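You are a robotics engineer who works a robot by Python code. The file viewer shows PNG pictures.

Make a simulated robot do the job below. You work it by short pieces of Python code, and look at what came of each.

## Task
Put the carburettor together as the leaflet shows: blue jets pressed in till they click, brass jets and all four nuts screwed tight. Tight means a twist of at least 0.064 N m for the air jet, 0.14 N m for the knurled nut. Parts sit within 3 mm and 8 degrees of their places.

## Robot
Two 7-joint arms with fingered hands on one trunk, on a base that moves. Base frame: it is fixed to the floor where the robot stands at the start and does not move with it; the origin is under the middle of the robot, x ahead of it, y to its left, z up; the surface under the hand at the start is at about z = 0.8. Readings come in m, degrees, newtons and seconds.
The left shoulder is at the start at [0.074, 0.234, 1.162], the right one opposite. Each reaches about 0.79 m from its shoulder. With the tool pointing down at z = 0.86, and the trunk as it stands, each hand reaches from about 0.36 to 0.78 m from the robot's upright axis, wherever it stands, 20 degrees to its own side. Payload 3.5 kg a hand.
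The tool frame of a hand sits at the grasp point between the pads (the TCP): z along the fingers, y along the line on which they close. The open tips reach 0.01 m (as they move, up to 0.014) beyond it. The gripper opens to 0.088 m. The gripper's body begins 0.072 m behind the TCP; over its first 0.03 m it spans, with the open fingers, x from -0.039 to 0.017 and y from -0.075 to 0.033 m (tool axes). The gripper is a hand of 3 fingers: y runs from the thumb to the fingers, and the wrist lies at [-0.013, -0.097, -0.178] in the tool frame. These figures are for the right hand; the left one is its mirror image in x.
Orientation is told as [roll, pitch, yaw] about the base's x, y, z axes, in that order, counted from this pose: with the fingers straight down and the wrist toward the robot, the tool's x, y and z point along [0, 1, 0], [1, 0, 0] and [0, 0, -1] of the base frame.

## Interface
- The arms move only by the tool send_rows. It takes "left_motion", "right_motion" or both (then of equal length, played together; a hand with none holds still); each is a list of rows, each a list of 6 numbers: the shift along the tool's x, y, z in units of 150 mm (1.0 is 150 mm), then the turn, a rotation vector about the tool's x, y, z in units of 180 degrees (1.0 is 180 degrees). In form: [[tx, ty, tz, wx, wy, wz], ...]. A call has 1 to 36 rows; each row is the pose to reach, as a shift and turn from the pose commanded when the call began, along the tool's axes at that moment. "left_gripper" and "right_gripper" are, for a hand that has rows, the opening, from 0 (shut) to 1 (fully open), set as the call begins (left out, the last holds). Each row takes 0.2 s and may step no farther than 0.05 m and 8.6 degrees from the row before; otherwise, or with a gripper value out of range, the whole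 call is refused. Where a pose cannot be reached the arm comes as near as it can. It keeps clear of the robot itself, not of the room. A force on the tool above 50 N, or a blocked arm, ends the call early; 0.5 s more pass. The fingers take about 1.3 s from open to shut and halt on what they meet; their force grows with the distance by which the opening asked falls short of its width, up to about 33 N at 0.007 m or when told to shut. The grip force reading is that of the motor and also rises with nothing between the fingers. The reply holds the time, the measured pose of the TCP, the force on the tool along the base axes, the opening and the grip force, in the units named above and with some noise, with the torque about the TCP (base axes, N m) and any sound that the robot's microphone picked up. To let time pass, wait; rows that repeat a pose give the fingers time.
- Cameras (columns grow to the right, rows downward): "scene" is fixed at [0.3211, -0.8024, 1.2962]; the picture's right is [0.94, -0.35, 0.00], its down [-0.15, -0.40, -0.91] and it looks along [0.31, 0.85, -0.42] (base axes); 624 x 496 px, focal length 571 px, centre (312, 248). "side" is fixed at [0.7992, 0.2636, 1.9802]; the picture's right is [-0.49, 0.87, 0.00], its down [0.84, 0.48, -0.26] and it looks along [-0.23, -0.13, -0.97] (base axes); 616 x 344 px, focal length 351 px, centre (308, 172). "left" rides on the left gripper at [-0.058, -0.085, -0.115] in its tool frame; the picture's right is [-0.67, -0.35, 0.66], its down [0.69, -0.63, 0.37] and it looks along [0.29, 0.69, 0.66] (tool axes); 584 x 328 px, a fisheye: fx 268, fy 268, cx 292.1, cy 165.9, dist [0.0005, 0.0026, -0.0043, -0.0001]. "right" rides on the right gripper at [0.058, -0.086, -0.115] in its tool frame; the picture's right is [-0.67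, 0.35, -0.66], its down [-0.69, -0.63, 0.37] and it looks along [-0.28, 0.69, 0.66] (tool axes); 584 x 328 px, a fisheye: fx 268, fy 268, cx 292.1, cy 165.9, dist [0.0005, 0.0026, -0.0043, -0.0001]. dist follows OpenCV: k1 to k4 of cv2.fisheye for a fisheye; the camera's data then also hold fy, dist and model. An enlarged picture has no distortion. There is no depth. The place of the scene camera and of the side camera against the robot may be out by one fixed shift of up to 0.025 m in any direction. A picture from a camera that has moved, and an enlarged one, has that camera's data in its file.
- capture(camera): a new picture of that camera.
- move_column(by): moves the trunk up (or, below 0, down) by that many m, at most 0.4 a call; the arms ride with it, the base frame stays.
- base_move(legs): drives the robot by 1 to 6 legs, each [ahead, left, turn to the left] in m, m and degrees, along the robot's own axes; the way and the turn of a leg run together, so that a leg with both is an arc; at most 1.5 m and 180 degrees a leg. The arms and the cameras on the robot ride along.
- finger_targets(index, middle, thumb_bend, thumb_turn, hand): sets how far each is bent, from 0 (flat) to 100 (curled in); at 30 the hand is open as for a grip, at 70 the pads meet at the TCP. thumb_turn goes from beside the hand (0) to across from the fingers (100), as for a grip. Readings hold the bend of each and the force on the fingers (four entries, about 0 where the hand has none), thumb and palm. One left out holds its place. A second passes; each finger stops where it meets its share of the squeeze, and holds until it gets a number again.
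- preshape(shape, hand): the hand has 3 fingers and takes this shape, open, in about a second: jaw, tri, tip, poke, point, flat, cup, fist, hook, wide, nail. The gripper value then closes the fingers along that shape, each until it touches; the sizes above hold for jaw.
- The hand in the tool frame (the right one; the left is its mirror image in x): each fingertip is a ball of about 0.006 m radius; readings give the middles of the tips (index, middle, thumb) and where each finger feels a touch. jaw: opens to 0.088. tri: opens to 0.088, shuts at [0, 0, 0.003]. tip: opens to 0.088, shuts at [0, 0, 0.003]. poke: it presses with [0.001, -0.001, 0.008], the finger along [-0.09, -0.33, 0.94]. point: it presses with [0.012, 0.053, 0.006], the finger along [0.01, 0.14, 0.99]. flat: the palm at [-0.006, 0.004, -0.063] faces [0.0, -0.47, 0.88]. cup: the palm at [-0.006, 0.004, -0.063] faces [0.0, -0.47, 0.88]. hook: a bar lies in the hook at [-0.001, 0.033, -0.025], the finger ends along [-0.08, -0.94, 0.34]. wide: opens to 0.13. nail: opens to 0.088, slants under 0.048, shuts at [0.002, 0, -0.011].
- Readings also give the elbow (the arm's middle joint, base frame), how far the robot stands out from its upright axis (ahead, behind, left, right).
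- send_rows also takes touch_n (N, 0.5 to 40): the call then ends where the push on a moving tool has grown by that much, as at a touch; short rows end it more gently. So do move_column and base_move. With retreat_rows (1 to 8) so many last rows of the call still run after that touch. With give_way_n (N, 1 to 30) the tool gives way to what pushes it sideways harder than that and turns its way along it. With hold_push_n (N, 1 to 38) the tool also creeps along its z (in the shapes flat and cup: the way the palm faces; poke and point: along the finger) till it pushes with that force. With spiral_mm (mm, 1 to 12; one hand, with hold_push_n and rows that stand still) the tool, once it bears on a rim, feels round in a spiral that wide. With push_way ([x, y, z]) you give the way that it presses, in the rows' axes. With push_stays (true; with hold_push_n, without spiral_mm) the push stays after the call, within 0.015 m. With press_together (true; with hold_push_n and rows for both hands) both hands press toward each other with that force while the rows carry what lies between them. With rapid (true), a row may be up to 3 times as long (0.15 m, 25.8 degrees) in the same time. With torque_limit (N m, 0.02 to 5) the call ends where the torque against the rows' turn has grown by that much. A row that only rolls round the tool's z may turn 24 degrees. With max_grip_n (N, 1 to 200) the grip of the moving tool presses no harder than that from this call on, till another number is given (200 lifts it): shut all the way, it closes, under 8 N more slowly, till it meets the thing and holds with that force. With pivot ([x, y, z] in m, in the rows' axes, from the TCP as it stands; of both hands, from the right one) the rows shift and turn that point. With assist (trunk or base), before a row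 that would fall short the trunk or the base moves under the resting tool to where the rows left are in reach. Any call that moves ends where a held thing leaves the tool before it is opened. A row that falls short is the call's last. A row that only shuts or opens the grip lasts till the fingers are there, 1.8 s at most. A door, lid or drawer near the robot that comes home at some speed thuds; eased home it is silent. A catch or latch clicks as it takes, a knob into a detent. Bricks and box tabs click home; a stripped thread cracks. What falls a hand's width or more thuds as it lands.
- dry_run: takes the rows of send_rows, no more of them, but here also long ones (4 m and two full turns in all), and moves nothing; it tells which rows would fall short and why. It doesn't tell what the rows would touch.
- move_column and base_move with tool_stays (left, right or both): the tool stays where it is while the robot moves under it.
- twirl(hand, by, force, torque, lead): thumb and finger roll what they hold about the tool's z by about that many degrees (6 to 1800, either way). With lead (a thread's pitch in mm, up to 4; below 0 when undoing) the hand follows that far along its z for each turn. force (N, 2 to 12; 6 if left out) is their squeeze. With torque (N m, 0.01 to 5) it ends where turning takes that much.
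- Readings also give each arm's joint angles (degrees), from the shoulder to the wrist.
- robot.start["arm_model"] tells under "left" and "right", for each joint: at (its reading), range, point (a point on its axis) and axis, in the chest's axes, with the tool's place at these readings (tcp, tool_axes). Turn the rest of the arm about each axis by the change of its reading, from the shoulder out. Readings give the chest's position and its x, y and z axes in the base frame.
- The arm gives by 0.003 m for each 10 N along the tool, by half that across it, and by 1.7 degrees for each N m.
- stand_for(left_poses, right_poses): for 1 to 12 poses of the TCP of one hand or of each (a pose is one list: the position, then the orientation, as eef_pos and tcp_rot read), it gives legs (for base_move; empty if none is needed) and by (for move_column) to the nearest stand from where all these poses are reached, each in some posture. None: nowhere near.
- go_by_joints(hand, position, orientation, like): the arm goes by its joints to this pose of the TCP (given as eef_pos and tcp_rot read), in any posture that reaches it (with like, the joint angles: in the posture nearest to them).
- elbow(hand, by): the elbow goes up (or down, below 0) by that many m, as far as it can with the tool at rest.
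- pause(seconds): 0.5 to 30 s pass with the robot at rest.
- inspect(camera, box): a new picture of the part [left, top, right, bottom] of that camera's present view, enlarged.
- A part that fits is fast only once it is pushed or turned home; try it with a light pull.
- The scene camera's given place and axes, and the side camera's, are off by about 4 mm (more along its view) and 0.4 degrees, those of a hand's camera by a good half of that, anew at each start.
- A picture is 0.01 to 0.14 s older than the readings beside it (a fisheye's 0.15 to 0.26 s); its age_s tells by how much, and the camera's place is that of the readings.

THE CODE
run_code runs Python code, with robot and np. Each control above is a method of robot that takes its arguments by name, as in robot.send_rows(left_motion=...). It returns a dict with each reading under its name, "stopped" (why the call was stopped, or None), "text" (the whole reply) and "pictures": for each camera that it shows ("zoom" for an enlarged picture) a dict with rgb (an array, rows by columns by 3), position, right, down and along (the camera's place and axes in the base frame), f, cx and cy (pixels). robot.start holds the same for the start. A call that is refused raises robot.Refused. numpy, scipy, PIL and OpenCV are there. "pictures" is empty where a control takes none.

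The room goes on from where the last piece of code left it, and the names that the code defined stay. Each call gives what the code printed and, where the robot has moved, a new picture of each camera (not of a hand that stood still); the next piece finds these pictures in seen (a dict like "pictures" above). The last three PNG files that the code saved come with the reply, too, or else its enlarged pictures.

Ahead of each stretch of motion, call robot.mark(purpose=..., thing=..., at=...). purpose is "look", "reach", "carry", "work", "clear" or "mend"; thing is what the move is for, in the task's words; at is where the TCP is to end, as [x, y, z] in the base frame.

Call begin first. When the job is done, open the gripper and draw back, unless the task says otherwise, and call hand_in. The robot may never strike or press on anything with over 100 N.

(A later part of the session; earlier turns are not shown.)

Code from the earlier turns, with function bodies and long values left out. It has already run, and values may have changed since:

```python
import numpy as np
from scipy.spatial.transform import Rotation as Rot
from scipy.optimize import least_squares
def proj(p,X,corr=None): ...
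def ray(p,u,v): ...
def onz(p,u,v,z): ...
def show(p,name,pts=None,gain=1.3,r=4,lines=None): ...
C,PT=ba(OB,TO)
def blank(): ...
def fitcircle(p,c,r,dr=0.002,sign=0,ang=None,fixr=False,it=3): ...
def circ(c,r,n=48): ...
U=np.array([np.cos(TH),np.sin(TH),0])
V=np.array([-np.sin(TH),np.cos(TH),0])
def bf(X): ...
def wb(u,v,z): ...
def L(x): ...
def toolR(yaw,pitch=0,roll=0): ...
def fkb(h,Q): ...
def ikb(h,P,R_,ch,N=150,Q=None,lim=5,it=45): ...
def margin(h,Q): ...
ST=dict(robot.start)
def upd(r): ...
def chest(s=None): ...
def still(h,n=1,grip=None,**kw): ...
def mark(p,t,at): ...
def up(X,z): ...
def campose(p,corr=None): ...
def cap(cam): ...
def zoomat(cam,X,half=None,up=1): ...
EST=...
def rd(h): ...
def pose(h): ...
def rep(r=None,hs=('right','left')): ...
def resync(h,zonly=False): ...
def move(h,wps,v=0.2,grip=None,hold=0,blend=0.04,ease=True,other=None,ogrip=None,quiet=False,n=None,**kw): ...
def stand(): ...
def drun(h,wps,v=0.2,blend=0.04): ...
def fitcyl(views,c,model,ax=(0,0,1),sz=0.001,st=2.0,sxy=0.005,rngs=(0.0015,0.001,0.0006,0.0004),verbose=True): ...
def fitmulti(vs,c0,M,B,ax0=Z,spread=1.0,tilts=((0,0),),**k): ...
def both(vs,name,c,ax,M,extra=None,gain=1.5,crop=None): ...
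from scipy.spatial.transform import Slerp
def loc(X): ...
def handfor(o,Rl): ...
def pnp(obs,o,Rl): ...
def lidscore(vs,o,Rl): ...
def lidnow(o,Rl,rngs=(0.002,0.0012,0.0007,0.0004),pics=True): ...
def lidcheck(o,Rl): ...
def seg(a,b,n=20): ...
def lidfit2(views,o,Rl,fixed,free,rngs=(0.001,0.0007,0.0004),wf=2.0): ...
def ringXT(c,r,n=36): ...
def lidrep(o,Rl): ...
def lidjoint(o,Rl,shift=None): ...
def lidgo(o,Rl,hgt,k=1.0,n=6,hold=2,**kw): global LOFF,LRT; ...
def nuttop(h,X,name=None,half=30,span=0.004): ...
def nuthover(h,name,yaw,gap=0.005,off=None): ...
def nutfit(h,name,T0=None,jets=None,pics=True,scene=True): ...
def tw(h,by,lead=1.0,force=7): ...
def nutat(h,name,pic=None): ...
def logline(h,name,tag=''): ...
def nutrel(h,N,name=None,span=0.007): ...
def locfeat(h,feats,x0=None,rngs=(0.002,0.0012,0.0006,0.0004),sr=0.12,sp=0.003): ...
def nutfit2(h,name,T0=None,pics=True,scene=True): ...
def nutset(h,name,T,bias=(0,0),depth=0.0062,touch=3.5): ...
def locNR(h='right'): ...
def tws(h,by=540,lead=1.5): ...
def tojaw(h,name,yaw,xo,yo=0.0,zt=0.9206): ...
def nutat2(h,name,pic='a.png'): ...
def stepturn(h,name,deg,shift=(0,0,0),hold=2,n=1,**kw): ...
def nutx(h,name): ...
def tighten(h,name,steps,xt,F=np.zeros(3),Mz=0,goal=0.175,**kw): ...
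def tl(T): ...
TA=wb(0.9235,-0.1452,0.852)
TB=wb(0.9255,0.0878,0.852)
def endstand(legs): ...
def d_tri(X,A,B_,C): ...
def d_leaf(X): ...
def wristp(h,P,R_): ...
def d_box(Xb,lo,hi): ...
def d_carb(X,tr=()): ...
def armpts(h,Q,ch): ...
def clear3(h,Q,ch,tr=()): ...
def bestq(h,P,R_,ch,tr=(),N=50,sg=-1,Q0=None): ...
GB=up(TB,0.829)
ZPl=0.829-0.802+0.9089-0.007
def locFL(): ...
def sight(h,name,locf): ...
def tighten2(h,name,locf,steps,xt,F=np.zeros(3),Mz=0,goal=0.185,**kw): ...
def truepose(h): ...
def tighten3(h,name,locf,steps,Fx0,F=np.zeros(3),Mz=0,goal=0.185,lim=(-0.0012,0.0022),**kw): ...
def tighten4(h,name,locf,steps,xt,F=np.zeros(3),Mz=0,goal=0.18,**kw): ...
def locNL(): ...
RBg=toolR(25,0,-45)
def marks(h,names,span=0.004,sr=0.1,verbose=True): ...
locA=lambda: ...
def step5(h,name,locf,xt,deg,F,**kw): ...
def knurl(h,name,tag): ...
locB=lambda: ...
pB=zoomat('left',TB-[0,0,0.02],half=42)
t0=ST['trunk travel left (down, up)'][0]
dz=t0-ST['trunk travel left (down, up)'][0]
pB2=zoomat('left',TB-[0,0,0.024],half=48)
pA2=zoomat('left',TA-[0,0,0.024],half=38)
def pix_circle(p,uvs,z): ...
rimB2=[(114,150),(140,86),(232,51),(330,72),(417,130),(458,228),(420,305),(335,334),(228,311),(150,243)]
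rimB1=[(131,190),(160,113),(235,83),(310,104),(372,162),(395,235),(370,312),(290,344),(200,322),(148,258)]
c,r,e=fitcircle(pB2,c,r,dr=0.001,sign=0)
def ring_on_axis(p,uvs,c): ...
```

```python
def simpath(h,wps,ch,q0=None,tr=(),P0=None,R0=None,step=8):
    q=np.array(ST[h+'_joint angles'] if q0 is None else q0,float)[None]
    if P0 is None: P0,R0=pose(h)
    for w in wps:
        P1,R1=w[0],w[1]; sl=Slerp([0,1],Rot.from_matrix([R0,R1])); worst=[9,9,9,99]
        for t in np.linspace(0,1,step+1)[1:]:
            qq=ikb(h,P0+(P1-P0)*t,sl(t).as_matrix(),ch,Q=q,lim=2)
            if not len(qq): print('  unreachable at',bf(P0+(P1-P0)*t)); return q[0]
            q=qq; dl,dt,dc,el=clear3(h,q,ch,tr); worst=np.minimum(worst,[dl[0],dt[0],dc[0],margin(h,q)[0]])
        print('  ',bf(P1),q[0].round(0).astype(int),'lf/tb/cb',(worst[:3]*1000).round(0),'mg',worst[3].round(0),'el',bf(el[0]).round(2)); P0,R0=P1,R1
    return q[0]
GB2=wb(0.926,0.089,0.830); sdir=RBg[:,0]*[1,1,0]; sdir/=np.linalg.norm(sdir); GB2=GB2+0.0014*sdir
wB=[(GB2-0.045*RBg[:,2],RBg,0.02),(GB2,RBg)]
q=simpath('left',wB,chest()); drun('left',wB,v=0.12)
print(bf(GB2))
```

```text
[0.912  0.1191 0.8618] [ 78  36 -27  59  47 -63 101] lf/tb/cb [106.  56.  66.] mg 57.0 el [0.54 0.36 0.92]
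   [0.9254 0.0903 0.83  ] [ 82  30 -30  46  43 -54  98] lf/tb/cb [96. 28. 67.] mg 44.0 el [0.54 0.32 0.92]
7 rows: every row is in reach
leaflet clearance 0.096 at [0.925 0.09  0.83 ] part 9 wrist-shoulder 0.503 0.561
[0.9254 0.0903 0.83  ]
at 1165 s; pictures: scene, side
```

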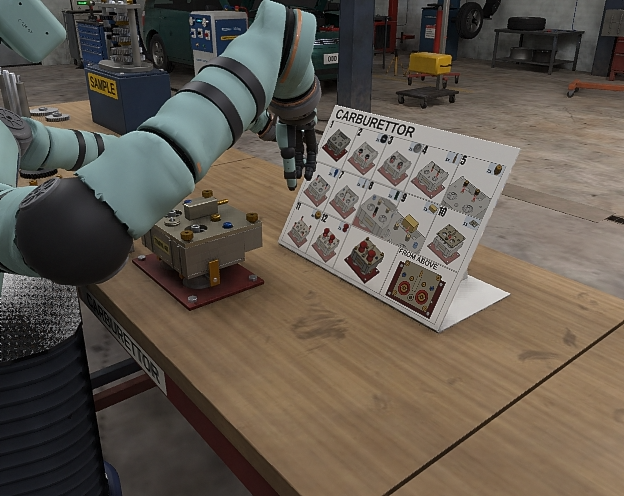

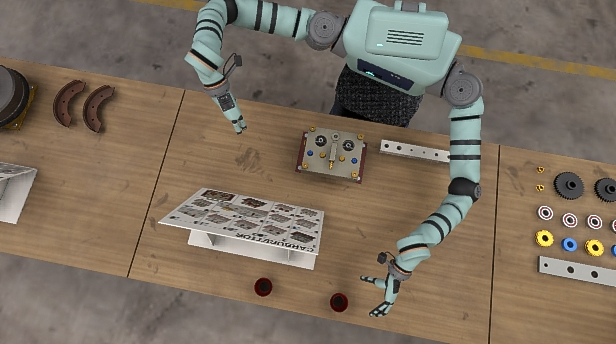

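```python
def rel(S0,S1,P,R_):
    Rz=Rot.from_euler('z',S1[2]-S0[2],degrees=True).as_matrix(); return Rz@(P-wb(S0[0],S0[1],0))+wb(S1[0],S1[1],0),Rz@R_
S1=stand(); chS=chest()
def chest_mv(S):
    P,R_=rel(S1,S,*chS); return P,R_
q1=simpath('left',[(GB2+[0,0,0.06],RBg),(wb(0.80,0.12,1.0),toolR(5,0,-45))],chest(),q0=q,P0=GB2,R0=RBg)
for S in[(-0.04,0.15,-15),(-0.04,0.22,-15),(-0.06,0.15,-10),(0.0,0.148,-15),(0.067,0.148,-15)]:
    print(S); P0,R0=rel(S1,S,wb(0.80,0.12,1.0),toolR(5,0,-45))
    for yw in(-25,-40):
        simpath('left',[(up(PT['hR'],0.99),toolR(yw,0,-45)),(up(PT['hR'],ZPl),toolR(yw,0,-45))],chest_mv(S),q0=q1,P0=P0,R0=R0)
```

```text
   [0.9254 0.0903 0.89  ] [ 86  32 -28  50  47 -62  99] lf/tb/cb [79. 36. 72.] mg 45.0 el [0.54 0.32 0.95]
   [0.8  0.12 1.  ] [ 78  48 -19  88  79 -87  98] lf/tb/cb [79. 75. 80.] mg 55.0 el [0.53 0.42 0.95]
(-0.04, 0.15, -15)
   [ 0.4498 -0.0543  0.99  ] [ 82  33 -32 113  84 -94 113] lf/tb/cb [99. 71. 48.] mg 31.0 el [0.43 0.34 0.93]
   [ 0.4498 -0.0543  0.9289] [ 73  31 -34 115  75 -89 108] lf/tb/cb [186.  25.   1.] mg 29.0 el [0.42 0.35 0.89]
   [ 0.4498 -0.0543  0.99  ] [ 81  32 -28 105  96 -89  90] lf/tb/cb [98. 66. 42.] mg 39.0 el [0.43 0.33 0.93]
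   [ 0.4498 -0.0543  0.9289] [ 73  30 -29 106  89 -85  85] lf/tb/cb [187.  20.  -4.] mg 38.0 el [0.41 0.34 0.88]
(-0.04, 0.22, -15)
   [ 0.4498 -0.0543  0.99  ] [ 88  23 -36 101  76 -91 111] lf/tb/cb [131.  77.  54.] mg 41.0 el [0.43 0.34 0.94]
   [ 0.4498 -0.0543  0.9289] [ 80  22 -39 102  68 -85 108] lf/tb/cb [186.  37.  13.] mg 42.0 el [0.42 0.36 0.9 ]
   [ 0.4498 -0.0543  0.99  ] [ 88  22 -32  93  89 -86  88] lf/tb/cb [129.  75.  52.] mg 45.0 el [0.43 0.34 0.94]
   [ 0.4498 -0.0543  0.9289] [ 80  20 -34  94  82 -81  83] lf/tb/cb [187.  35.  11.] mg 43.0 el [0.41 0.35 0.9 ]
(-0.06, 0.15, -10)
   [ 0.4498 -0.0543  0.99  ] [ 85  26 -33 103  83 -90 104] lf/tb/cb [138.  73.  49.] mg 40.0 el [0.4  0.34 0.94]
   [ 0.4498 -0.0543  0.9289] [ 77  25 -35 105  75 -85 100] lf/tb/cb [186.  30.   6.] mg 39.0 el [0.38 0.35 0.89]
   [ 0.4498 -0.0543  0.99  ] [ 86  25 -29  94  96 -87  82] lf/tb/cb [136.  72.  48.] mg 46.0 el [0.4  0.33 0.94]
   [ 0.4498 -0.0543  0.9289] [ 77  23 -31  96  90 -83  77] lf/tb/cb [187.  30.   6.] mg 46.0 el [0.38 0.34 0.89]
(0.0, 0.148, -15)
   [ 0.4498 -0.0543  0.99  ] [ 83  33 -34 120  83 -97 122] lf/tb/cb [81. 73. 56.] mg 24.0 el [0.48 0.33 0.94]
   [ 0.4498 -0.0543  0.9289] [ 74  32 -37 122  73 -93 117] lf/tb/cb [186.  26.  12.] mg 22.0 el [0.46 0.35 0.89]
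   [ 0.4498 -0.0543  0.99  ] [ 81  32 -30 113  94 -90  99] lf/tb/cb [79. 64. 53.] mg 31.0 el [0.47 0.34 0.93]
   [ 0.4498 -0.0543  0.9289] [ 72  30 -32 115  86 -86  93] lf/tb/cb [187.  17.   2.] mg 29.0 el [0.45 0.35 0.88]
(0.067, 0.148, -15)
   [ 0.4498 -0.0543  0.99  ] [  88   32  -40  130   84 -105  140] lf/tb/cb [58. 75. 56.] mg 14.0 el [0.55 0.32 0.95]
   [ 0.4498 -0.0543  0.9289] [  77   30  -44  132   72 -101  135] lf/tb/cb [186.  37.  13.] mg 12.0 el [0.53 0.33 0.9 ]
   [ 0.4498 -0.0543  0.99  ] [ 83  32 -34 124  91 -94 114] lf/tb/cb [56. 69. 59.] mg 20.0 el [0.54 0.33 0.93]
   [ 0.4498 -0.0543  0.9289] [ 73  30 -37 126  81 -90 108] lf/tb/cb [187.  17.  12.] mg 18.0 el [0.52 0.34 0.88]
at 1165 s; pictures: none, as the robot has not moved
```

```python
def selfmo(h,q,P,R_,ch,zt):
    q=np.array(q,float)[None]
    for k in range(200):
        p,r,pts,axs=fkb(h,q); J=np.concatenate([np.cross(axs,p[:,None]-pts)*4,axs],2).transpose(0,2,1)[0]
        nv=np.linalg.svd(J)[2][-1]; e0=armpts(h,q,ch)[2][0,2]; e1=armpts(h,q+nv*1,ch)[2][0,2]
        if abs(e0-zt)<0.004 or abs(e1-e0)<1e-4: break
        qq=ikb(h,P,R_,ch,Q=q+nv*np.sign((e1-e0)*(zt-e0))*1.5,it=8,lim=2)
        if not len(qq): break
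        q=qq
    return q[0]
for zt in(1.0,1.06):
    qe=selfmo('left',ST['left_joint angles'],*pose('left'),chest(),zt); print('elbow',zt,qe.round(0))
    q=simpath('left',wB,chest(),q0=qe)
    q1=simpath('left',[(GB2+[0,0,0.06],RBg),(wb(0.80,0.12,1.0),toolR(5,0,-45))],chest(),q0=q,P0=GB2,R0=RBg)
    for S in[(-0.02,0.15,-15),(0.067,0.148,-15)]:
        print(S); P0,R0=rel(S1,S,wb(0.80,0.12,1.0),toolR(5,0,-45))
        for yw in(-25,-35):
            simpath('left',[(up(PT['hR'],0.99),toolR(yw,0,-45)),(up(PT['hR'],ZPl),toolR(yw,0,-45))],chest_mv(S),q0=q1,P0=P0,R0=R0)
```

```text
elbow 1.0 [ 87.  58. -57.  74.  65. -57. 116.]
   [0.912  0.1191 0.8618] [ 88  47 -59  60  59 -51 114] lf/tb/cb [106.  60. 108.] mg 56.0 el [0.55 0.38 0.98]
   [0.9254 0.0903 0.83  ] [ 90  38 -60  47  57 -45 110] lf/tb/cb [ 96.  28. 100.] mg 45.0 el [0.55 0.34 0.97]
   [0.9254 0.0903 0.89  ] [ 94  41 -59  50  63 -52 109] lf/tb/cb [ 79.  36. 103.] mg 46.0 el [0.55 0.35 0.99]
   [0.8  0.12 1.  ] [ 92  66 -52  89  87 -63 101] lf/tb/cb [ 79. 102. 122.] mg 55.0 el [0.53 0.47 1.04]
(-0.02, 0.15, -15)
   [ 0.4498 -0.0543  0.99  ] [ 99  50 -56 117  82 -69 121] lf/tb/cb [ 90. 168.  56.] mg 27.0 el [0.46 0.38 1.04]
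   [ 0.4498 -0.0543  0.9289] [ 91  48 -58 119  71 -66 122] lf/tb/cb [186. 127.  13.] mg 25.0 el [0.46 0.39 1.  ]
   [ 0.4498 -0.0543  0.99  ] [ 97  50 -54 112  91 -63 102] lf/tb/cb [ 89. 163.  58.] mg 32.0 el [0.46 0.39 1.03]
   [ 0.4498 -0.0543  0.9289] [ 89  48 -56 114  81 -59 101] lf/tb/cb [186. 125.  14.] mg 30.0 el [0.46 0.39 0.99]
(0.067, 0.148, -15)
   [ 0.4498 -0.0543  0.99  ] [105  47 -58 131  79 -80 144] lf/tb/cb [ 58. 163.  56.] mg 13.0 el [0.55 0.36 1.06]
   [ 0.4498 -0.0543  0.9289] [ 96  44 -63 133  67 -79 144] lf/tb/cb [186. 127.  13.] mg 11.0 el [0.55 0.36 1.01]
   [ 0.4498 -0.0543  0.99  ] [101  48 -56 127  83 -70 125] lf/tb/cb [ 57. 162.  58.] mg 17.0 el [0.55 0.37 1.04]
   [ 0.4498 -0.0543  0.9289] [ 92  46 -59 129  71 -68 125] lf/tb/cb [186. 127.  14.] mg 15.0 el [0.55 0.37 0.99]
elbow 1.06 [102.  62. -85.  74.  69. -44. 124.]
   [0.912  0.1191 0.8618] [100  50 -85  60  66 -40 123] lf/tb/cb [106.  60. 140.] mg 48.0 el [0.55 0.38 1.03]
   [0.9254 0.0903 0.83  ] [ 99  41 -86  47  67 -36 118] lf/tb/cb [ 96.  28. 127.] mg 45.0 el [0.55 0.34 1.  ]
   [0.9254 0.0903 0.89  ] [104  44 -84  50  74 -42 115] lf/tb/cb [ 79.  36. 130.] mg 46.0 el [0.55 0.35 1.04]
   [0.8  0.12 1.  ] [110  71 -80  89  91 -47 102] lf/tb/cb [ 79. 102. 147.] mg 55.0 el [0.51 0.47 1.1 ]
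(-0.02, 0.15, -15)
   [ 0.4498 -0.0543  0.99  ] [116  56 -77 118  79 -51 125] lf/tb/cb [ 90. 188.  56.] mg 26.0 el [0.45 0.39 1.12]
   [ 0.4498 -0.0543  0.9289] [108  54 -79 120  65 -50 130] lf/tb/cb [186. 127.  13.] mg 24.0 el [0.46 0.39 1.07]
   [ 0.4498 -0.0543  0.99  ] [114  57 -76 113  91 -43 101] lf/tb/cb [ 89. 188.  58.] mg 31.0 el [0.45 0.4  1.11]
   [ 0.4498 -0.0543  0.9289] [106  55 -78 115  77 -40 106] lf/tb/cb [186. 127.  14.] mg 29.0 el [0.46 0.4  1.07]
(0.067, 0.148, -15)
   [ 0.4498 -0.0543  0.99  ] [121  53 -76 131  74 -63 148] lf/tb/cb [ 58. 172.  56.] mg 13.0 el [0.53 0.37 1.13]
   [ 0.4498 -0.0543  0.9289] [112  50 -80 133  60 -65 153] lf/tb/cb [186. 127.  13.] mg 11.0 el [0.55 0.36 1.09]
   [ 0.4498 -0.0543  0.99  ] [118  55 -75 128  78 -51 128] lf/tb/cb [ 57. 172.  58.] mg 16.0 el [0.54 0.38 1.12]
   [ 0.4498 -0.0543  0.9289] [109  52 -77 130  64 -52 133] lf/tb/cb [186. 127.  14.] mg 14.0 el [0.55 0.38 1.07]
at 1165 s; pictures: none, as the robot has not moved
```

```python
mark('reach','red trumpet',GB2)
r=upd(robot.elbow(hand='left',by=0.12)); rep(r,('left',))
resync('left')
r=move('left',wB,v=0.1,hold=3)
pB3=zoomat('left',wb(0.926,0.089,0.832),half=75); show(pB3,'a.png',gain=1.6,lines=[circ(wb(0.926,0.089,0.852),0.028)])
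```

```text
> stops so far: 1
L t=1166.3 est [0.889  0.1614 0.903 ] rd-est [ 1.6  0.6 -1.8] [-0.1 -0.1  0.2] F [0.0, -0.9, 0.1] M [0.02, -0.02, -0.02] open 0.0881 gf 0.1 ff [0.0, 0.1, 0.0, 0.0, 0.1, 0.0] q [ 98  62 -78  75  68 -47 123] elz 1.04
  > left_mean force: [0.15, -0.12, 0.05]
  > stops so far: 1
L t=1169.2 est [0.9254 0.0903 0.83  ] rd-est [-0.1  1.1 -1.1] [-0.  -0.1 -0.1] F [-0.7, 0.5, 1.2] M [0.0, 0.03, 0.04] open 0.0881 gf 0.1 ff [0.1, 0.1, 0.0, 0.0, 0.0, 0.0] q [ 96  41 -78  49  63 -39 117] elz 1.0
at 1169 s; pictures: scene, left, side, a.png
```

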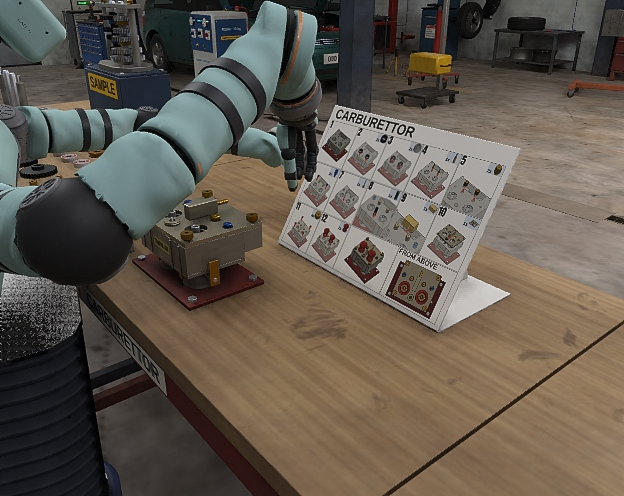

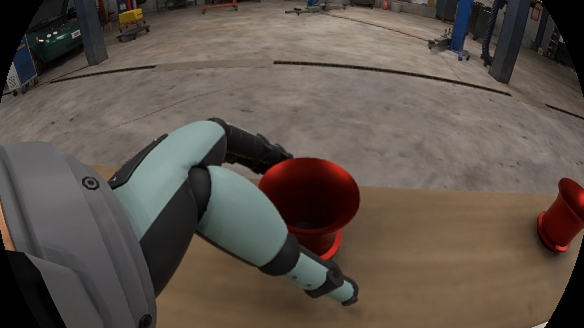

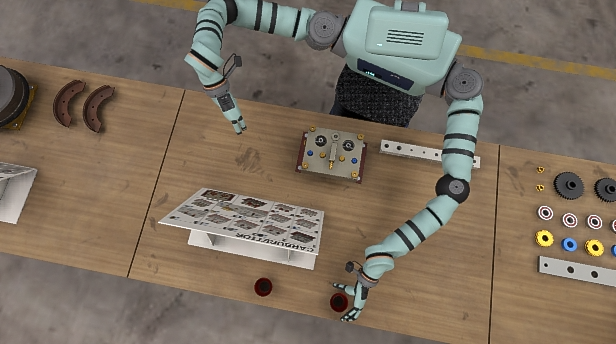

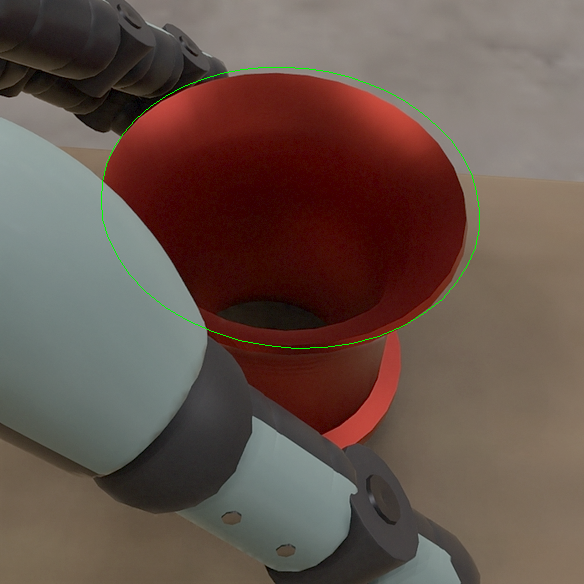

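```python
rimB3=[(104,175),(130,125),(200,83),(280,73),(370,93),(440,150),(467,220),(450,280),(390,328),(300,344),(230,335)]
for z in(0.840,0.843,0.846,0.849,0.852):
    o=[]
    for p,uv in((pB,rimB1),(pB2,rimB2),(pB3,rimB3)):
        c,r,_=pix_circle(p,uv,z); o.append(f'{bf(c)[:2]} r{r*1000:.2f}')
    print(z,*o)
ps=zoomat('side',TB); 
for z in(0.843,0.852):
    for X in(TA,TB):
        ps=zoomat('side',X); c,r,e=fitcircle(ps,up(X,z),0.028,dr=0.004,sign=1,ang=None); print(z,bf(c),r,e)
blank()
```

```text
0.84 [0.9328 0.0891] r29.40 [0.9349 0.0846] r29.68 [0.9365 0.0898] r30.24
0.843 [0.9314 0.0899] r29.10 [0.9326 0.0859] r29.21 [0.9337 0.0899] r29.45
0.846 [0.93   0.0907] r28.81 [0.9304 0.0872] r28.74 [0.9309 0.0899] r28.66
0.849 [0.9286 0.0914] r28.51 [0.9281 0.0884] r28.27 [0.9281 0.09  ] r27.87
0.852 [0.9272 0.0922] r28.22 [0.9259 0.0897] r27.79 [0.9253 0.0901] r27.08
0.843 [ 0.9253 -0.1464  0.843 ] 0.02794771342719389 7.423214143811689e-05
0.843 [0.9266 0.089  0.843 ] 0.027939743003599783 7.425876125756806e-05
0.852 [ 0.9246 -0.1454  0.852 ] 0.027727392937144563 7.651088881473721e-05
0.852 [0.9259 0.0881 0.852 ] 0.027711819494143936 7.648162706557458e-05
at 1169 s; pictures: z.png
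```

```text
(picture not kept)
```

```python
P,R_=pose('left'); Pn=P+0.004*U-0.0005*V+[0,0,-0.0035]
r=move('left',[(Pn,R_)],n=3,grip=0.058,hold=0,quiet=True)
r=still('left',1,grip=0,max_grip_n=9)
print(ST['left_touch'],ST['left_fingertips'])
r=upd(robot.pause(seconds=0.5)) if False else None
pB4=zoomat('left',rd('left')[0],half=80); show(pB4,'a.png',gain=1.6)
```

```text
> left_mean force: [-0.03, 0.11, -0.01]
  > left_touch: [[-0.0044, 0.0182, 0.002], [0.0109, 0.021, 0.0085], [0.0008, -0.0213, 0.0024]]
  > stops so far: 1
L t=1171.8 est [0.9294 0.0898 0.8265] rd-est [ 0.4 -0.2 -1. ] [-0.  -0.1 -0.1] F [0.8, -0.5, 0.1] M [0.06, 0.0, 0.0] open 0.0347 gf 9.0 ff [3.0, 2.2, 0.0, 0.0, 5.1, 0.0] q [ 96  40 -78  46  64 -38 114] elz 0.99
[[-0.0044, 0.0182, 0.002], [0.0109, 0.021, 0.0085], [0.0008, -0.0213, 0.0024]] [[-0.0049, 0.0212, 0.003], [0.0091, 0.0232, 0.0031], [-0.0001, -0.0242, 0.0029]]
at 1172 s; pictures: scene, left, side, a.png
```

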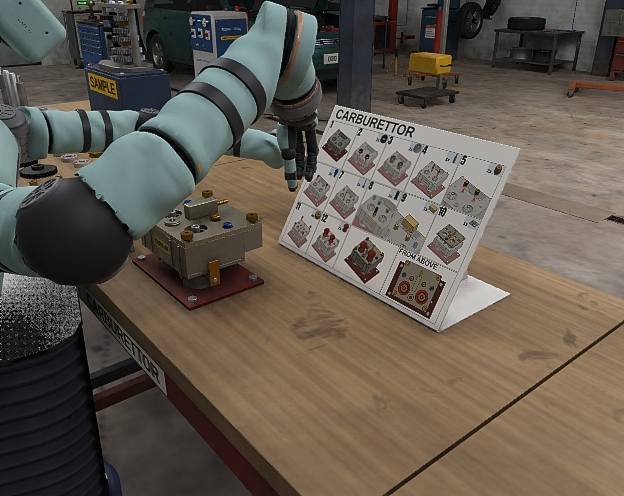

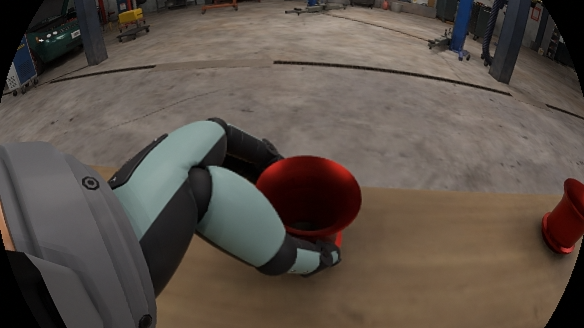

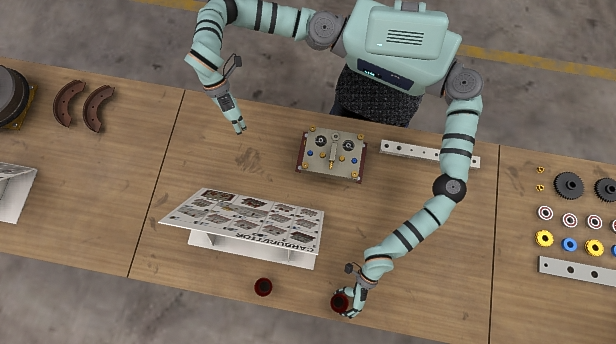

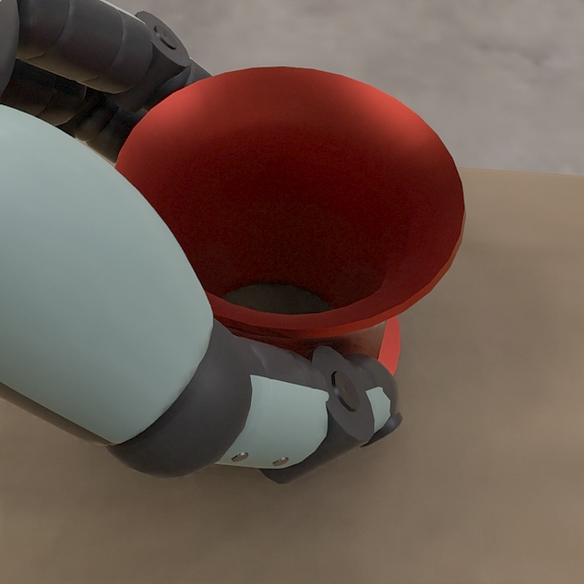

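```python
cs=campose(cap('scene'))[1]
def viewclear(h,q,ch,Xs):
    X,rad,el=armpts(h,np.array([q]),ch); X=X[0]; o=[]
    for T in Xs:
        d=T-cs; t=np.clip((X-cs)@d/(d@d),0,1); o.append((np.linalg.norm(cs+t[:,None]*d-X,axis=1)-rad).min())
    return (np.array(o)*1000).round(0)
Xs=[PT['hR'],up(PT['hR'],0.975),PT['hL'],up(PT['hL'],0.975)]
print(viewclear('right',ST['right_joint angles'],chest(),Xs))
for T,yw in[((0.488,-0.29,1.15),35),((0.50,-0.24,1.13),35),((0.52,-0.22,1.10),20),((0.50,-0.25,1.2),35),((0.55,-0.25,1.15),35)]:
    q=simpath('right',[(wb(*T),toolR(yw))],chest()); print('      view',viewclear('right',q,chest(),Xs))
P,R_=pose('left'); RP=toolR(-33,0,-45)
wC=[(P+[0,0,0.05],R_,0.03),(wb(0.82,0.12,0.97),toolR(10,0,-45),0.06),(wb(0.60,0.075,1.0),toolR(-20,0,-45),0.06),(up(PT['hR'],0.995),RP,0.025),(up(PT['hR'],0.950),RP)]
simpath('left',wC,chest()); drun('left',wC,v=0.15)
```

```text
[ 26.  -2.   3. -26.]
   [ 0.488 -0.29   1.15 ] [ 111   86  -44   82  157 -120   26] lf/tb/cb [232. 223. 219.] mg 7.0 el [ 0.21 -0.38  1.13]
      view [ 22.   7.  -4. -16.]
   [ 0.5  -0.24  1.13] [ 109   84  -44   91  151 -111   30] lf/tb/cb [229. 223. 213.] mg 13.0 el [ 0.22 -0.38  1.12]
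      view [ 13.  -2. -13. -25.]
   [ 0.52 -0.22  1.1 ] [ 108   84  -46  100  136 -103   45] lf/tb/cb [219. 223. 209.] mg 18.0 el [ 0.22 -0.38  1.12]
      view [  8.  -6. -18. -28.]
   [ 0.5  -0.25  1.2 ] [ 123   78  -48   75  158 -127   36] lf/tb/cb [234. 224. 220.] mg 6.0 el [ 0.24 -0.36  1.16]
      view [ 43.  14.  20. -11.]
   [ 0.55 -0.25  1.15] [ 115   74  -47   74  148 -117   27] lf/tb/cb [222. 224. 216.] mg 16.0 el [ 0.27 -0.36  1.14]
      view [ 18. -15.  -3. -37.]
   [0.9294 0.0898 0.8765] [ 99  42 -76  48  70 -43 112] lf/tb/cb [ 84.  31. 119.] mg 43.0 el [0.55 0.34 1.02]
   [0.82 0.12 0.97] [102  68 -73  87  82 -50 110] lf/tb/cb [ 82.  86. 137.] mg 53.0 el [0.52 0.46 1.07]
   [0.6   0.075 1.   ] [104  80 -68 122  94 -47 101] lf/tb/cb [ 81. 170.  95.] mg 22.0 el [0.49 0.51 1.1 ]
   [ 0.4498 -0.0543  0.995 ] [114  54 -69 128  79 -58 131] lf/tb/cb [123. 171.  61.] mg 15.0 el [0.54 0.38 1.11]
   [ 0.4498 -0.0543  0.95  ] [107  52 -71 130  70 -59 134] lf/tb/cb [197. 148.  31.] mg 14.0 el [0.55 0.38 1.07]
24 rows: every row is in reach
leaflet clearance 0.081 at [0.687 0.093 0.988] part 0 wrist-shoulder 0.3 0.565
at 1172 s; pictures: scene, side
```

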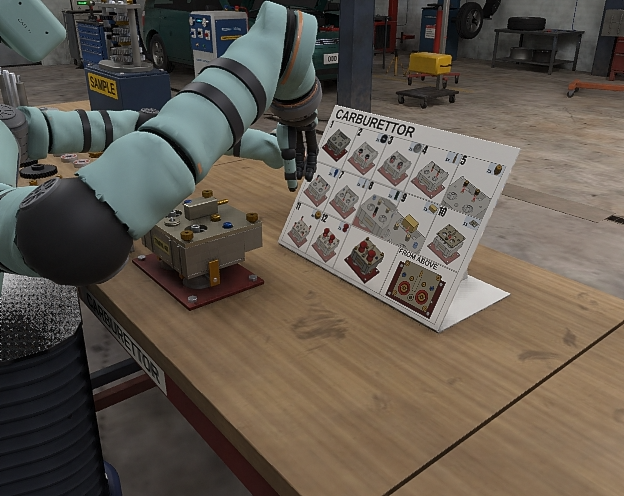

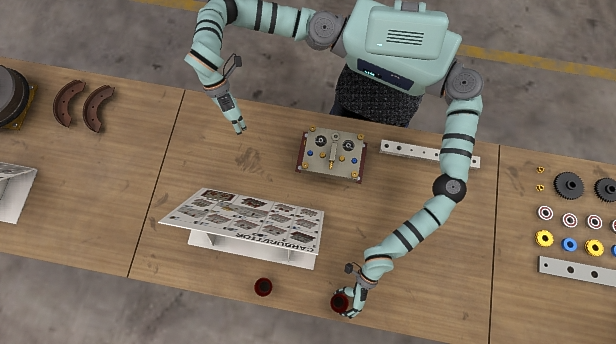

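```python
mark('carry','red trumpet',up(PT['hR'],0.930))
r=move('left',wC,v=0.15,hold=4)
print(ST['left_touch'])
ps=zoomat('scene',up(PT['hR'],0.93)); show(ps,'a.png',gain=1.5)
pr=zoomat('right',up(PT['hR'],0.935),half=50,up=1.2); show(pr,'b.png',gain=1.5)
pl=zoomat('left',up(PT['hR'],0.935),half=90,up=1.2); show(pl,'c.png',gain=1.5)
```

```text
> left_mean force: [0.19, 0.14, -0.48]
  > left_touch: [[-0.0031, 0.0173, 0.0016], [0.0087, 0.0175, 0.0044], [0.0004, -0.0213, 0.0012]]
  > stops so far: 1
L t=1178.3 est [ 0.4498 -0.0543  0.95  ] rd-est [-1.8  1.2 -3.4] [-0.1  0.  -0.2] F [0.7, 0.7, 0.0] M [-0.04, 0.02, -0.01] open 0.0318 gf 9.0 ff [5.2, 3.5, 0.0, 0.0, 8.5, 0.1] q [109  52 -73 131  69 -58 135] elz 1.08
[[-0.0031, 0.0173, 0.0016], [0.0087, 0.0175, 0.0044], [0.0004, -0.0213, 0.0012]]
at 1178 s; pictures: scene, left, side, a.png, b.png, c.png
```

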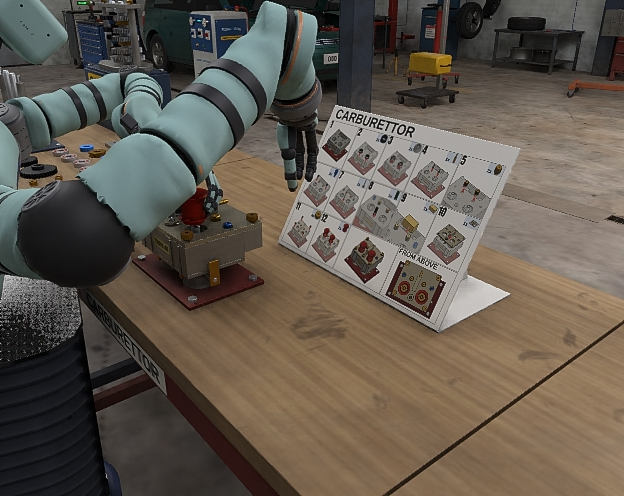

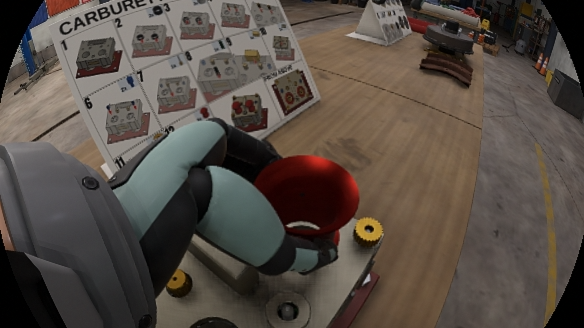

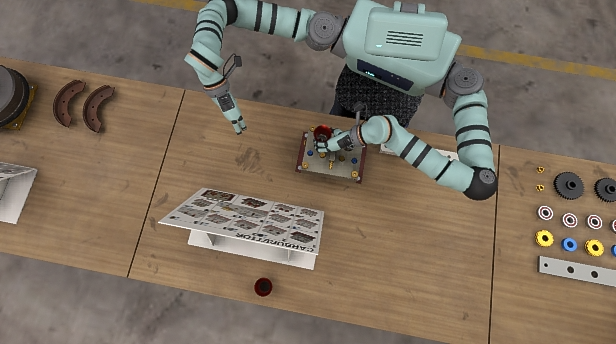

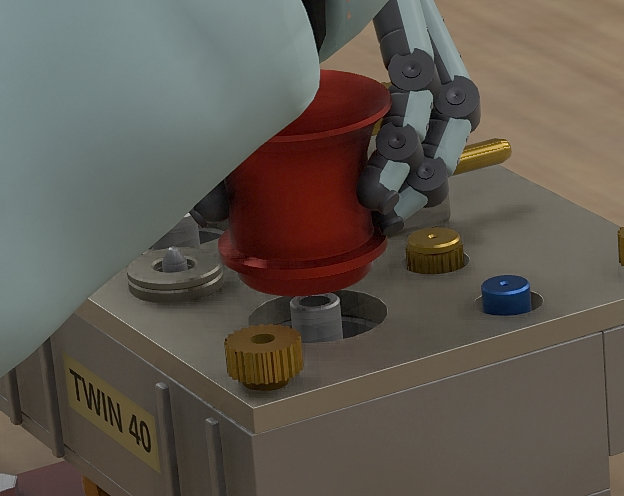

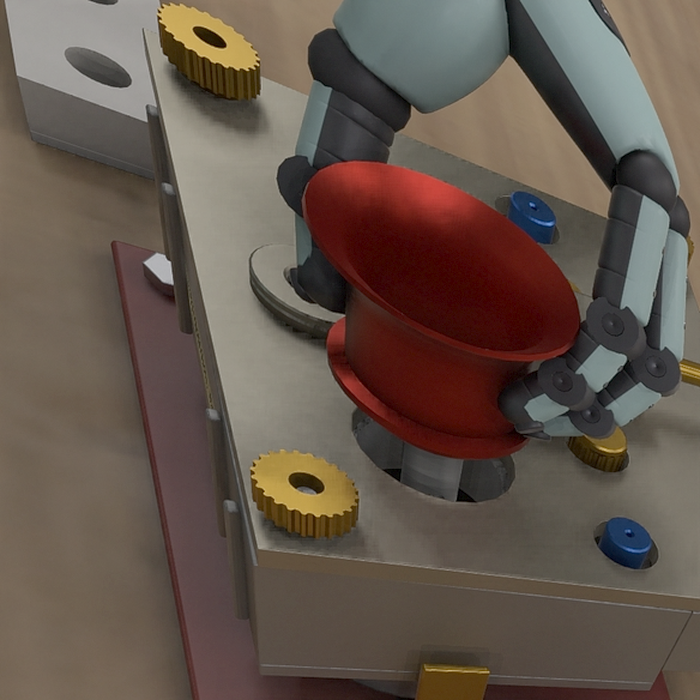

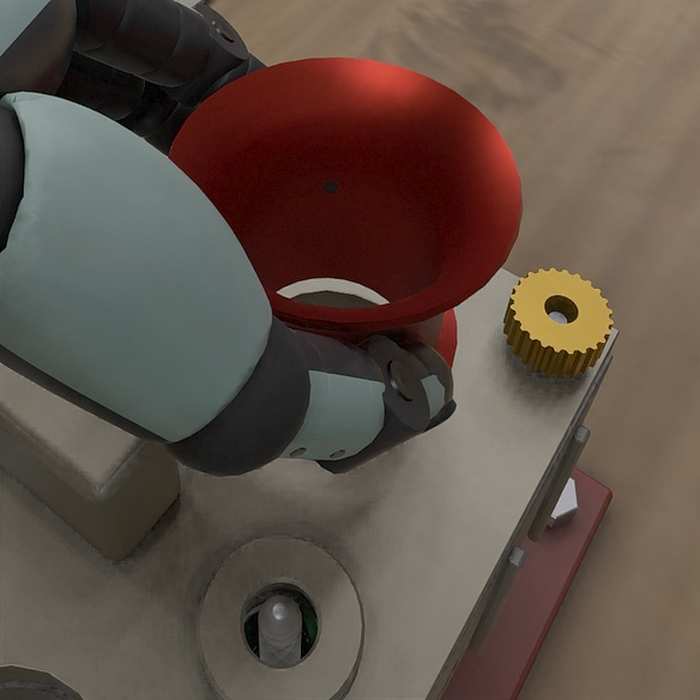

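```python
x=marks('right',['nNL','nNR','bR','bL','nFR'])
x=marks('left',['nNR','jL','vL'])
blank()
# joint fit of pose and sizes from picked edge points
obs=[(ps,'spb',[(243,280),(262,290),(300,296),(340,290),(362,279)]),
     (ps,'flb',[(219,253),(240,270),(290,279),(335,276),(370,264),(386,249)]),
     (ps,'rimt',[(322,70),(355,74),(380,84),(390,98),(375,118),(335,132),(290,137)]),
     (pr,'rimt',[(303,200),(320,169),(360,161),(430,176),(505,218),(560,272),(579,318),(560,349),(510,355),(440,335),(365,285),(320,236)]),
     (pr,'flb',[(328,360),(345,393),(390,430),(440,452),(490,457),(520,443)]),
     (pl,'rimt',[(172,150),(215,92),(280,63),(345,58),(430,80),(495,135),(521,200),(500,265),(440,305),(360,323),(295,320)])]
def ringres(p,uvs,c,ax,r,h):
    o=[]
    for u,v in uvs:
        t,d=ray(p,u,v); C=c+ax*h; X=t+d*((C-t)@ax)/(d@ax)
        e=(X-C)/np.linalg.norm(X-C); Y=C+e*r; T=np.cross(ax,e); a=proj(p,Y); b=proj(p,Y+T*1e-4)-a; n=np.array([-b[1],b[0]])/np.linalg.norm(b)
        o.append((np.array([u,v])-a)@n/p['f']*np.linalg.norm(Y-t))
    return np.array(o)*1000
def ff(x):
    c=x[:3]; ax=np.r_[x[3:5],1]; ax/=np.linalg.norm(ax); G={'spb':(x[5],0),'flb':(x[6],x[7]),'rimt':(x[8],x[9])}
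    return np.concatenate([ringres(p,uv,c,ax,*G[k]) for p,k,uv in obs]+[[(x[5]-0.0188)/0.002,(x[7]-0.0065)/0.003]])
s=least_squares(ff,np.r_[up(PT['hR'],0.922),0,0,0.0188,0.0237,0.0065,0.0283,0.045],x_scale=0.001,loss='soft_l1',f_scale=0.3)
cT=s.x[:3]; aT=np.r_[s.x[3:5],1]; aT/=np.linalg.norm(aT)
print((bf(cT-PT['hR'])*1000).round(2),np.degrees(bf(aT)[:2]).round(1),(s.x[5:]*1000).round(2),np.abs(s.fun).mean().round(2),np.abs(s.fun).max().round(2))
```

```text
nNL score 1.58 d [2.56 0.75] r 3.36 e 0.01 True
    nNR score 1.74 d [2.14 0.53] r 3.37 e 0.01 True
    nFR score 1.42 d [2.3 0.2] r 3.38 e 0.03 True
   used ['nNL', 'nNR', 'bR', 'nFR']
  locate right dpos(bench) [-1.55 -0.23 -0.19] drot [ 0.04  0.01 -0.14] res mm 0.36
    nNR score 1.61 d [ 1.82 -1.43] r 3.42 e 0.01 True
   used ['nNR', 'jL']
  locate left dpos(bench) [-1.58  0.07 -1.64] drot [0.05 0.04 0.05] res mm 0.03
[-1.64  2.74 13.14] [ 0.  -0.3] [17.66 22.87  6.86 27.39 50.34] 0.3 1.02
at 1178 s; pictures: z.png
```

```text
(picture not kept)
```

```python
MT={0:[('c',0.0178,0,1,60),('c',0.0229,0.0069,1,75),('s',0.0178,0.0005,0.003)],1:[('c',0.0274,0.0503,0),('c',0.0229,0.0069,1,60)],2:[('c',0.0274,0.0503,-1,110)]}
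c2,a2=fitcyl([ps,pr,pl],cT,MT,ax=aT,sz=0.001,st=1.0,rngs=(0.0008,0.0005,0.0004)); print((bf(c2-PT['hR'])*1000).round(2))
both([ps,pr,pl],'a.png',c2,a2,MT,crop=(0.022,0.045))
P,R_=pose('left'); d=(PT['hR']+[0,0,0.0035])-c2
r=move('left',[(P+d,R_)],v=0.02,n=4,hold=4)
def lookT(n,z):
    global ps,pr,pl
    marks('right',['nNL','nNR','bR','nFR'],verbose=False)
    ps=zoomat('scene',up(PT[n],z)); pr=zoomat('right',up(PT[n],z+0.005),half=50,up=1.2); pl=zoomat('left',up(PT[n],z+0.005),half=90,up=1.2)
lookT('hR',0.925); marks('left',['nNR','jL','vL'],verbose=False)
c3,a3=fitmulti([ps,pr,pl],c2+d,MT,PT['hR'],ax0=a2,st=1.0)
both([ps,pr,pl],'b.png',c3,a3,MT,crop=(0.022,0.045))
```

```text
fit [ 0.4484 -0.0519  0.9225] tilt(u,v) deg [-0.2  0.1] inliers 156 / 194
[-1.42  2.36 13.23]
  > left_mean force: [0.12, -0.17, -0.08]
  > left_touch: [[-0.0036, 0.0174, 0.0019], [0.0086, 0.0184, 0.0046], [0.0014, -0.0221, 0.0019]]
  > stops so far: 1
L t=1180.0 est [ 0.4512 -0.0566  0.9403] rd-est [ 1.3  0.4 -2.4] [-0.1  0.  -0.2] F [0.6, -0.8, 0.0] M [-0.06, 0.01, 0.01] open 0.0318 gf 9.2 ff [5.1, 3.5, 0.1, 0.1, 8.4, 0.0] q [108  52 -73 131  68 -58 135] elz 1.07
  locate right dpos(bench) [-1.55 -0.2  -0.2 ] drot [ 0.04  0.01 -0.14] res mm 0.36
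  locate left dpos(bench) [-0.29  0.29 -0.26] drot [0. 0. 0.] res mm 0.0
   score 164 part-hole mm [1.24 0.1  4.88] tilt [-0.2  0.4]
   score 152 part-hole mm [1.67 0.92 4.89] tilt [-0.9 -1.8]
   score 147 part-hole mm [1.55 0.88 4.87] tilt [-0.8 -1.7]
at 1180 s; pictures: scene, left, side, a.png, b.png
```

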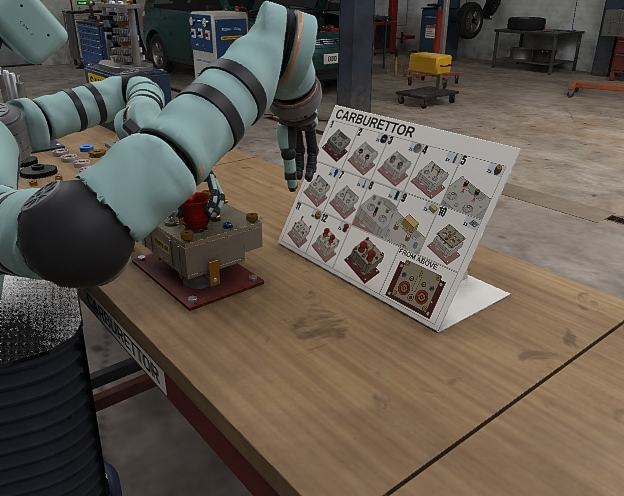

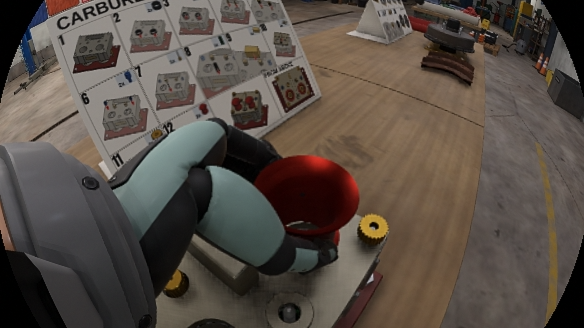

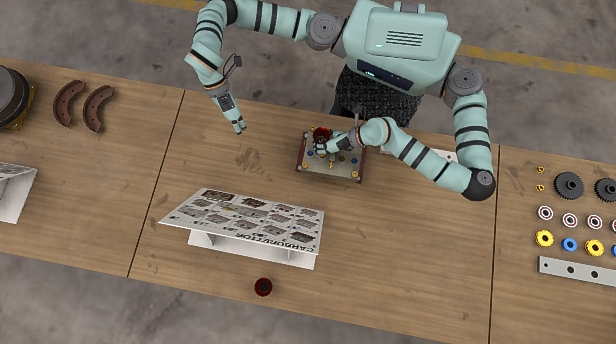

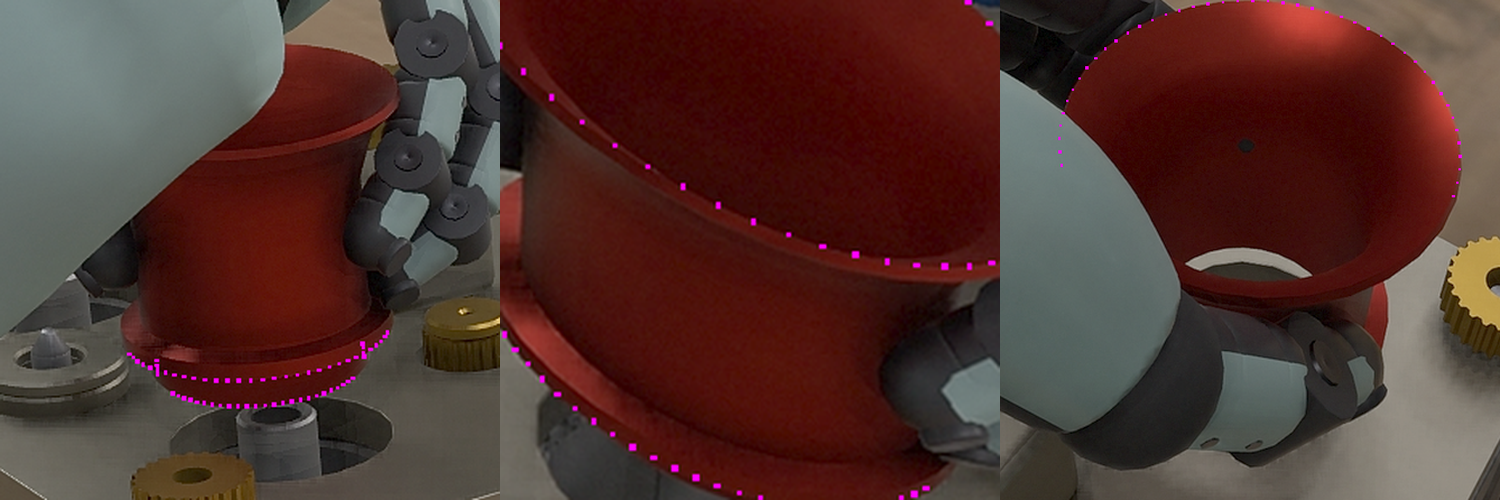

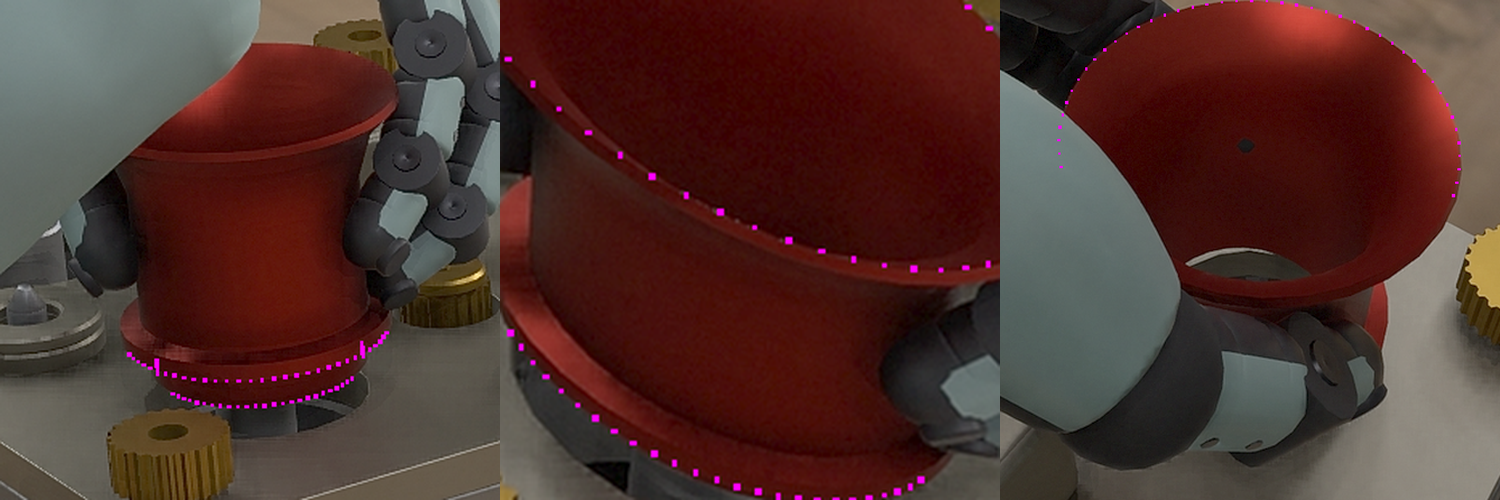

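```python
P,R_=pose('left'); d=(PT['hR']-c3)*[1,1,0]
z0=rd('left')[0][2]
r=move('left',[(P+d+[0,0,-0.003],R_,0.001),(P+d+[0,0,-0.0155],R_)],v=0.015,touch_n=3,hold=2)
print('sank',(z0-rd('left')[0][2])*1000, r.get('heard'), ST['left_touch'])
lookT('hR',0.92)
c4,a4=fitmulti([ps,pr],up(PT['hR'],c3[2]-(z0-rd('left')[0][2])),{0:[('c',0.0229,0.0069,1,75),('c',0.0274,0.0503,1,50)],1:MT[1]},PT['hR'],ax0=a3,st=2.0,sz=0.002)
show(ps,'a.png',gain=1.5); show(pr,'b.png',gain=1.5)
```

```text
STOPPED: stopped in row 6 (left hand): the force on the tool changed by as much as was asked; the commanded pose now lies on the row's line, as far along as the tool got
  > left_touch: [[-0.0038, 0.0175, 0.0025], [0.01, 0.0196, 0.0083], [0.0003, -0.0201, 0.0019]]
  > stops so far: 1
  > stopped in row 6 (left hand): the force on the tool changed by as much as was asked; the commanded pose now lies on the row's line, as far along as the tool got
L t=1181.7 est [ 0.45   -0.0568  0.9332] rd-est [-0.9  0.9  0. ] [-0.1  0.  -0.1] F [0.0, -0.2, 0.1] M [-0.01, -0.03, -0.02] open 0.0283 gf 8.9 ff [5.9, 4.5, 0.0, 0.1, 7.8, 0.1] q [107  51 -73 131  66 -58 135] elz 1.07
sank 4.6999999999999265 None [[-0.0038, 0.0175, 0.0025], [0.01, 0.0196, 0.0083], [0.0003, -0.0201, 0.0019]]
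  locate right dpos(bench) [-1.36 -0.37 -0.21] drot [ 0.04  0.04 -0.14] res mm 0.5
   score 118 part-hole mm [ 0.07  0.15 -1.24] tilt [ 0.6 -0.1]
   score 115 part-hole mm [-0.1   0.15 -1.23] tilt [ 0.7 -0. ]
   score 112 part-hole mm [-0.13 -0.08 -1.1 ] tilt [ 0.6 -0.1]
at 1182 s; pictures: scene, left, side, a.png, b.png
```

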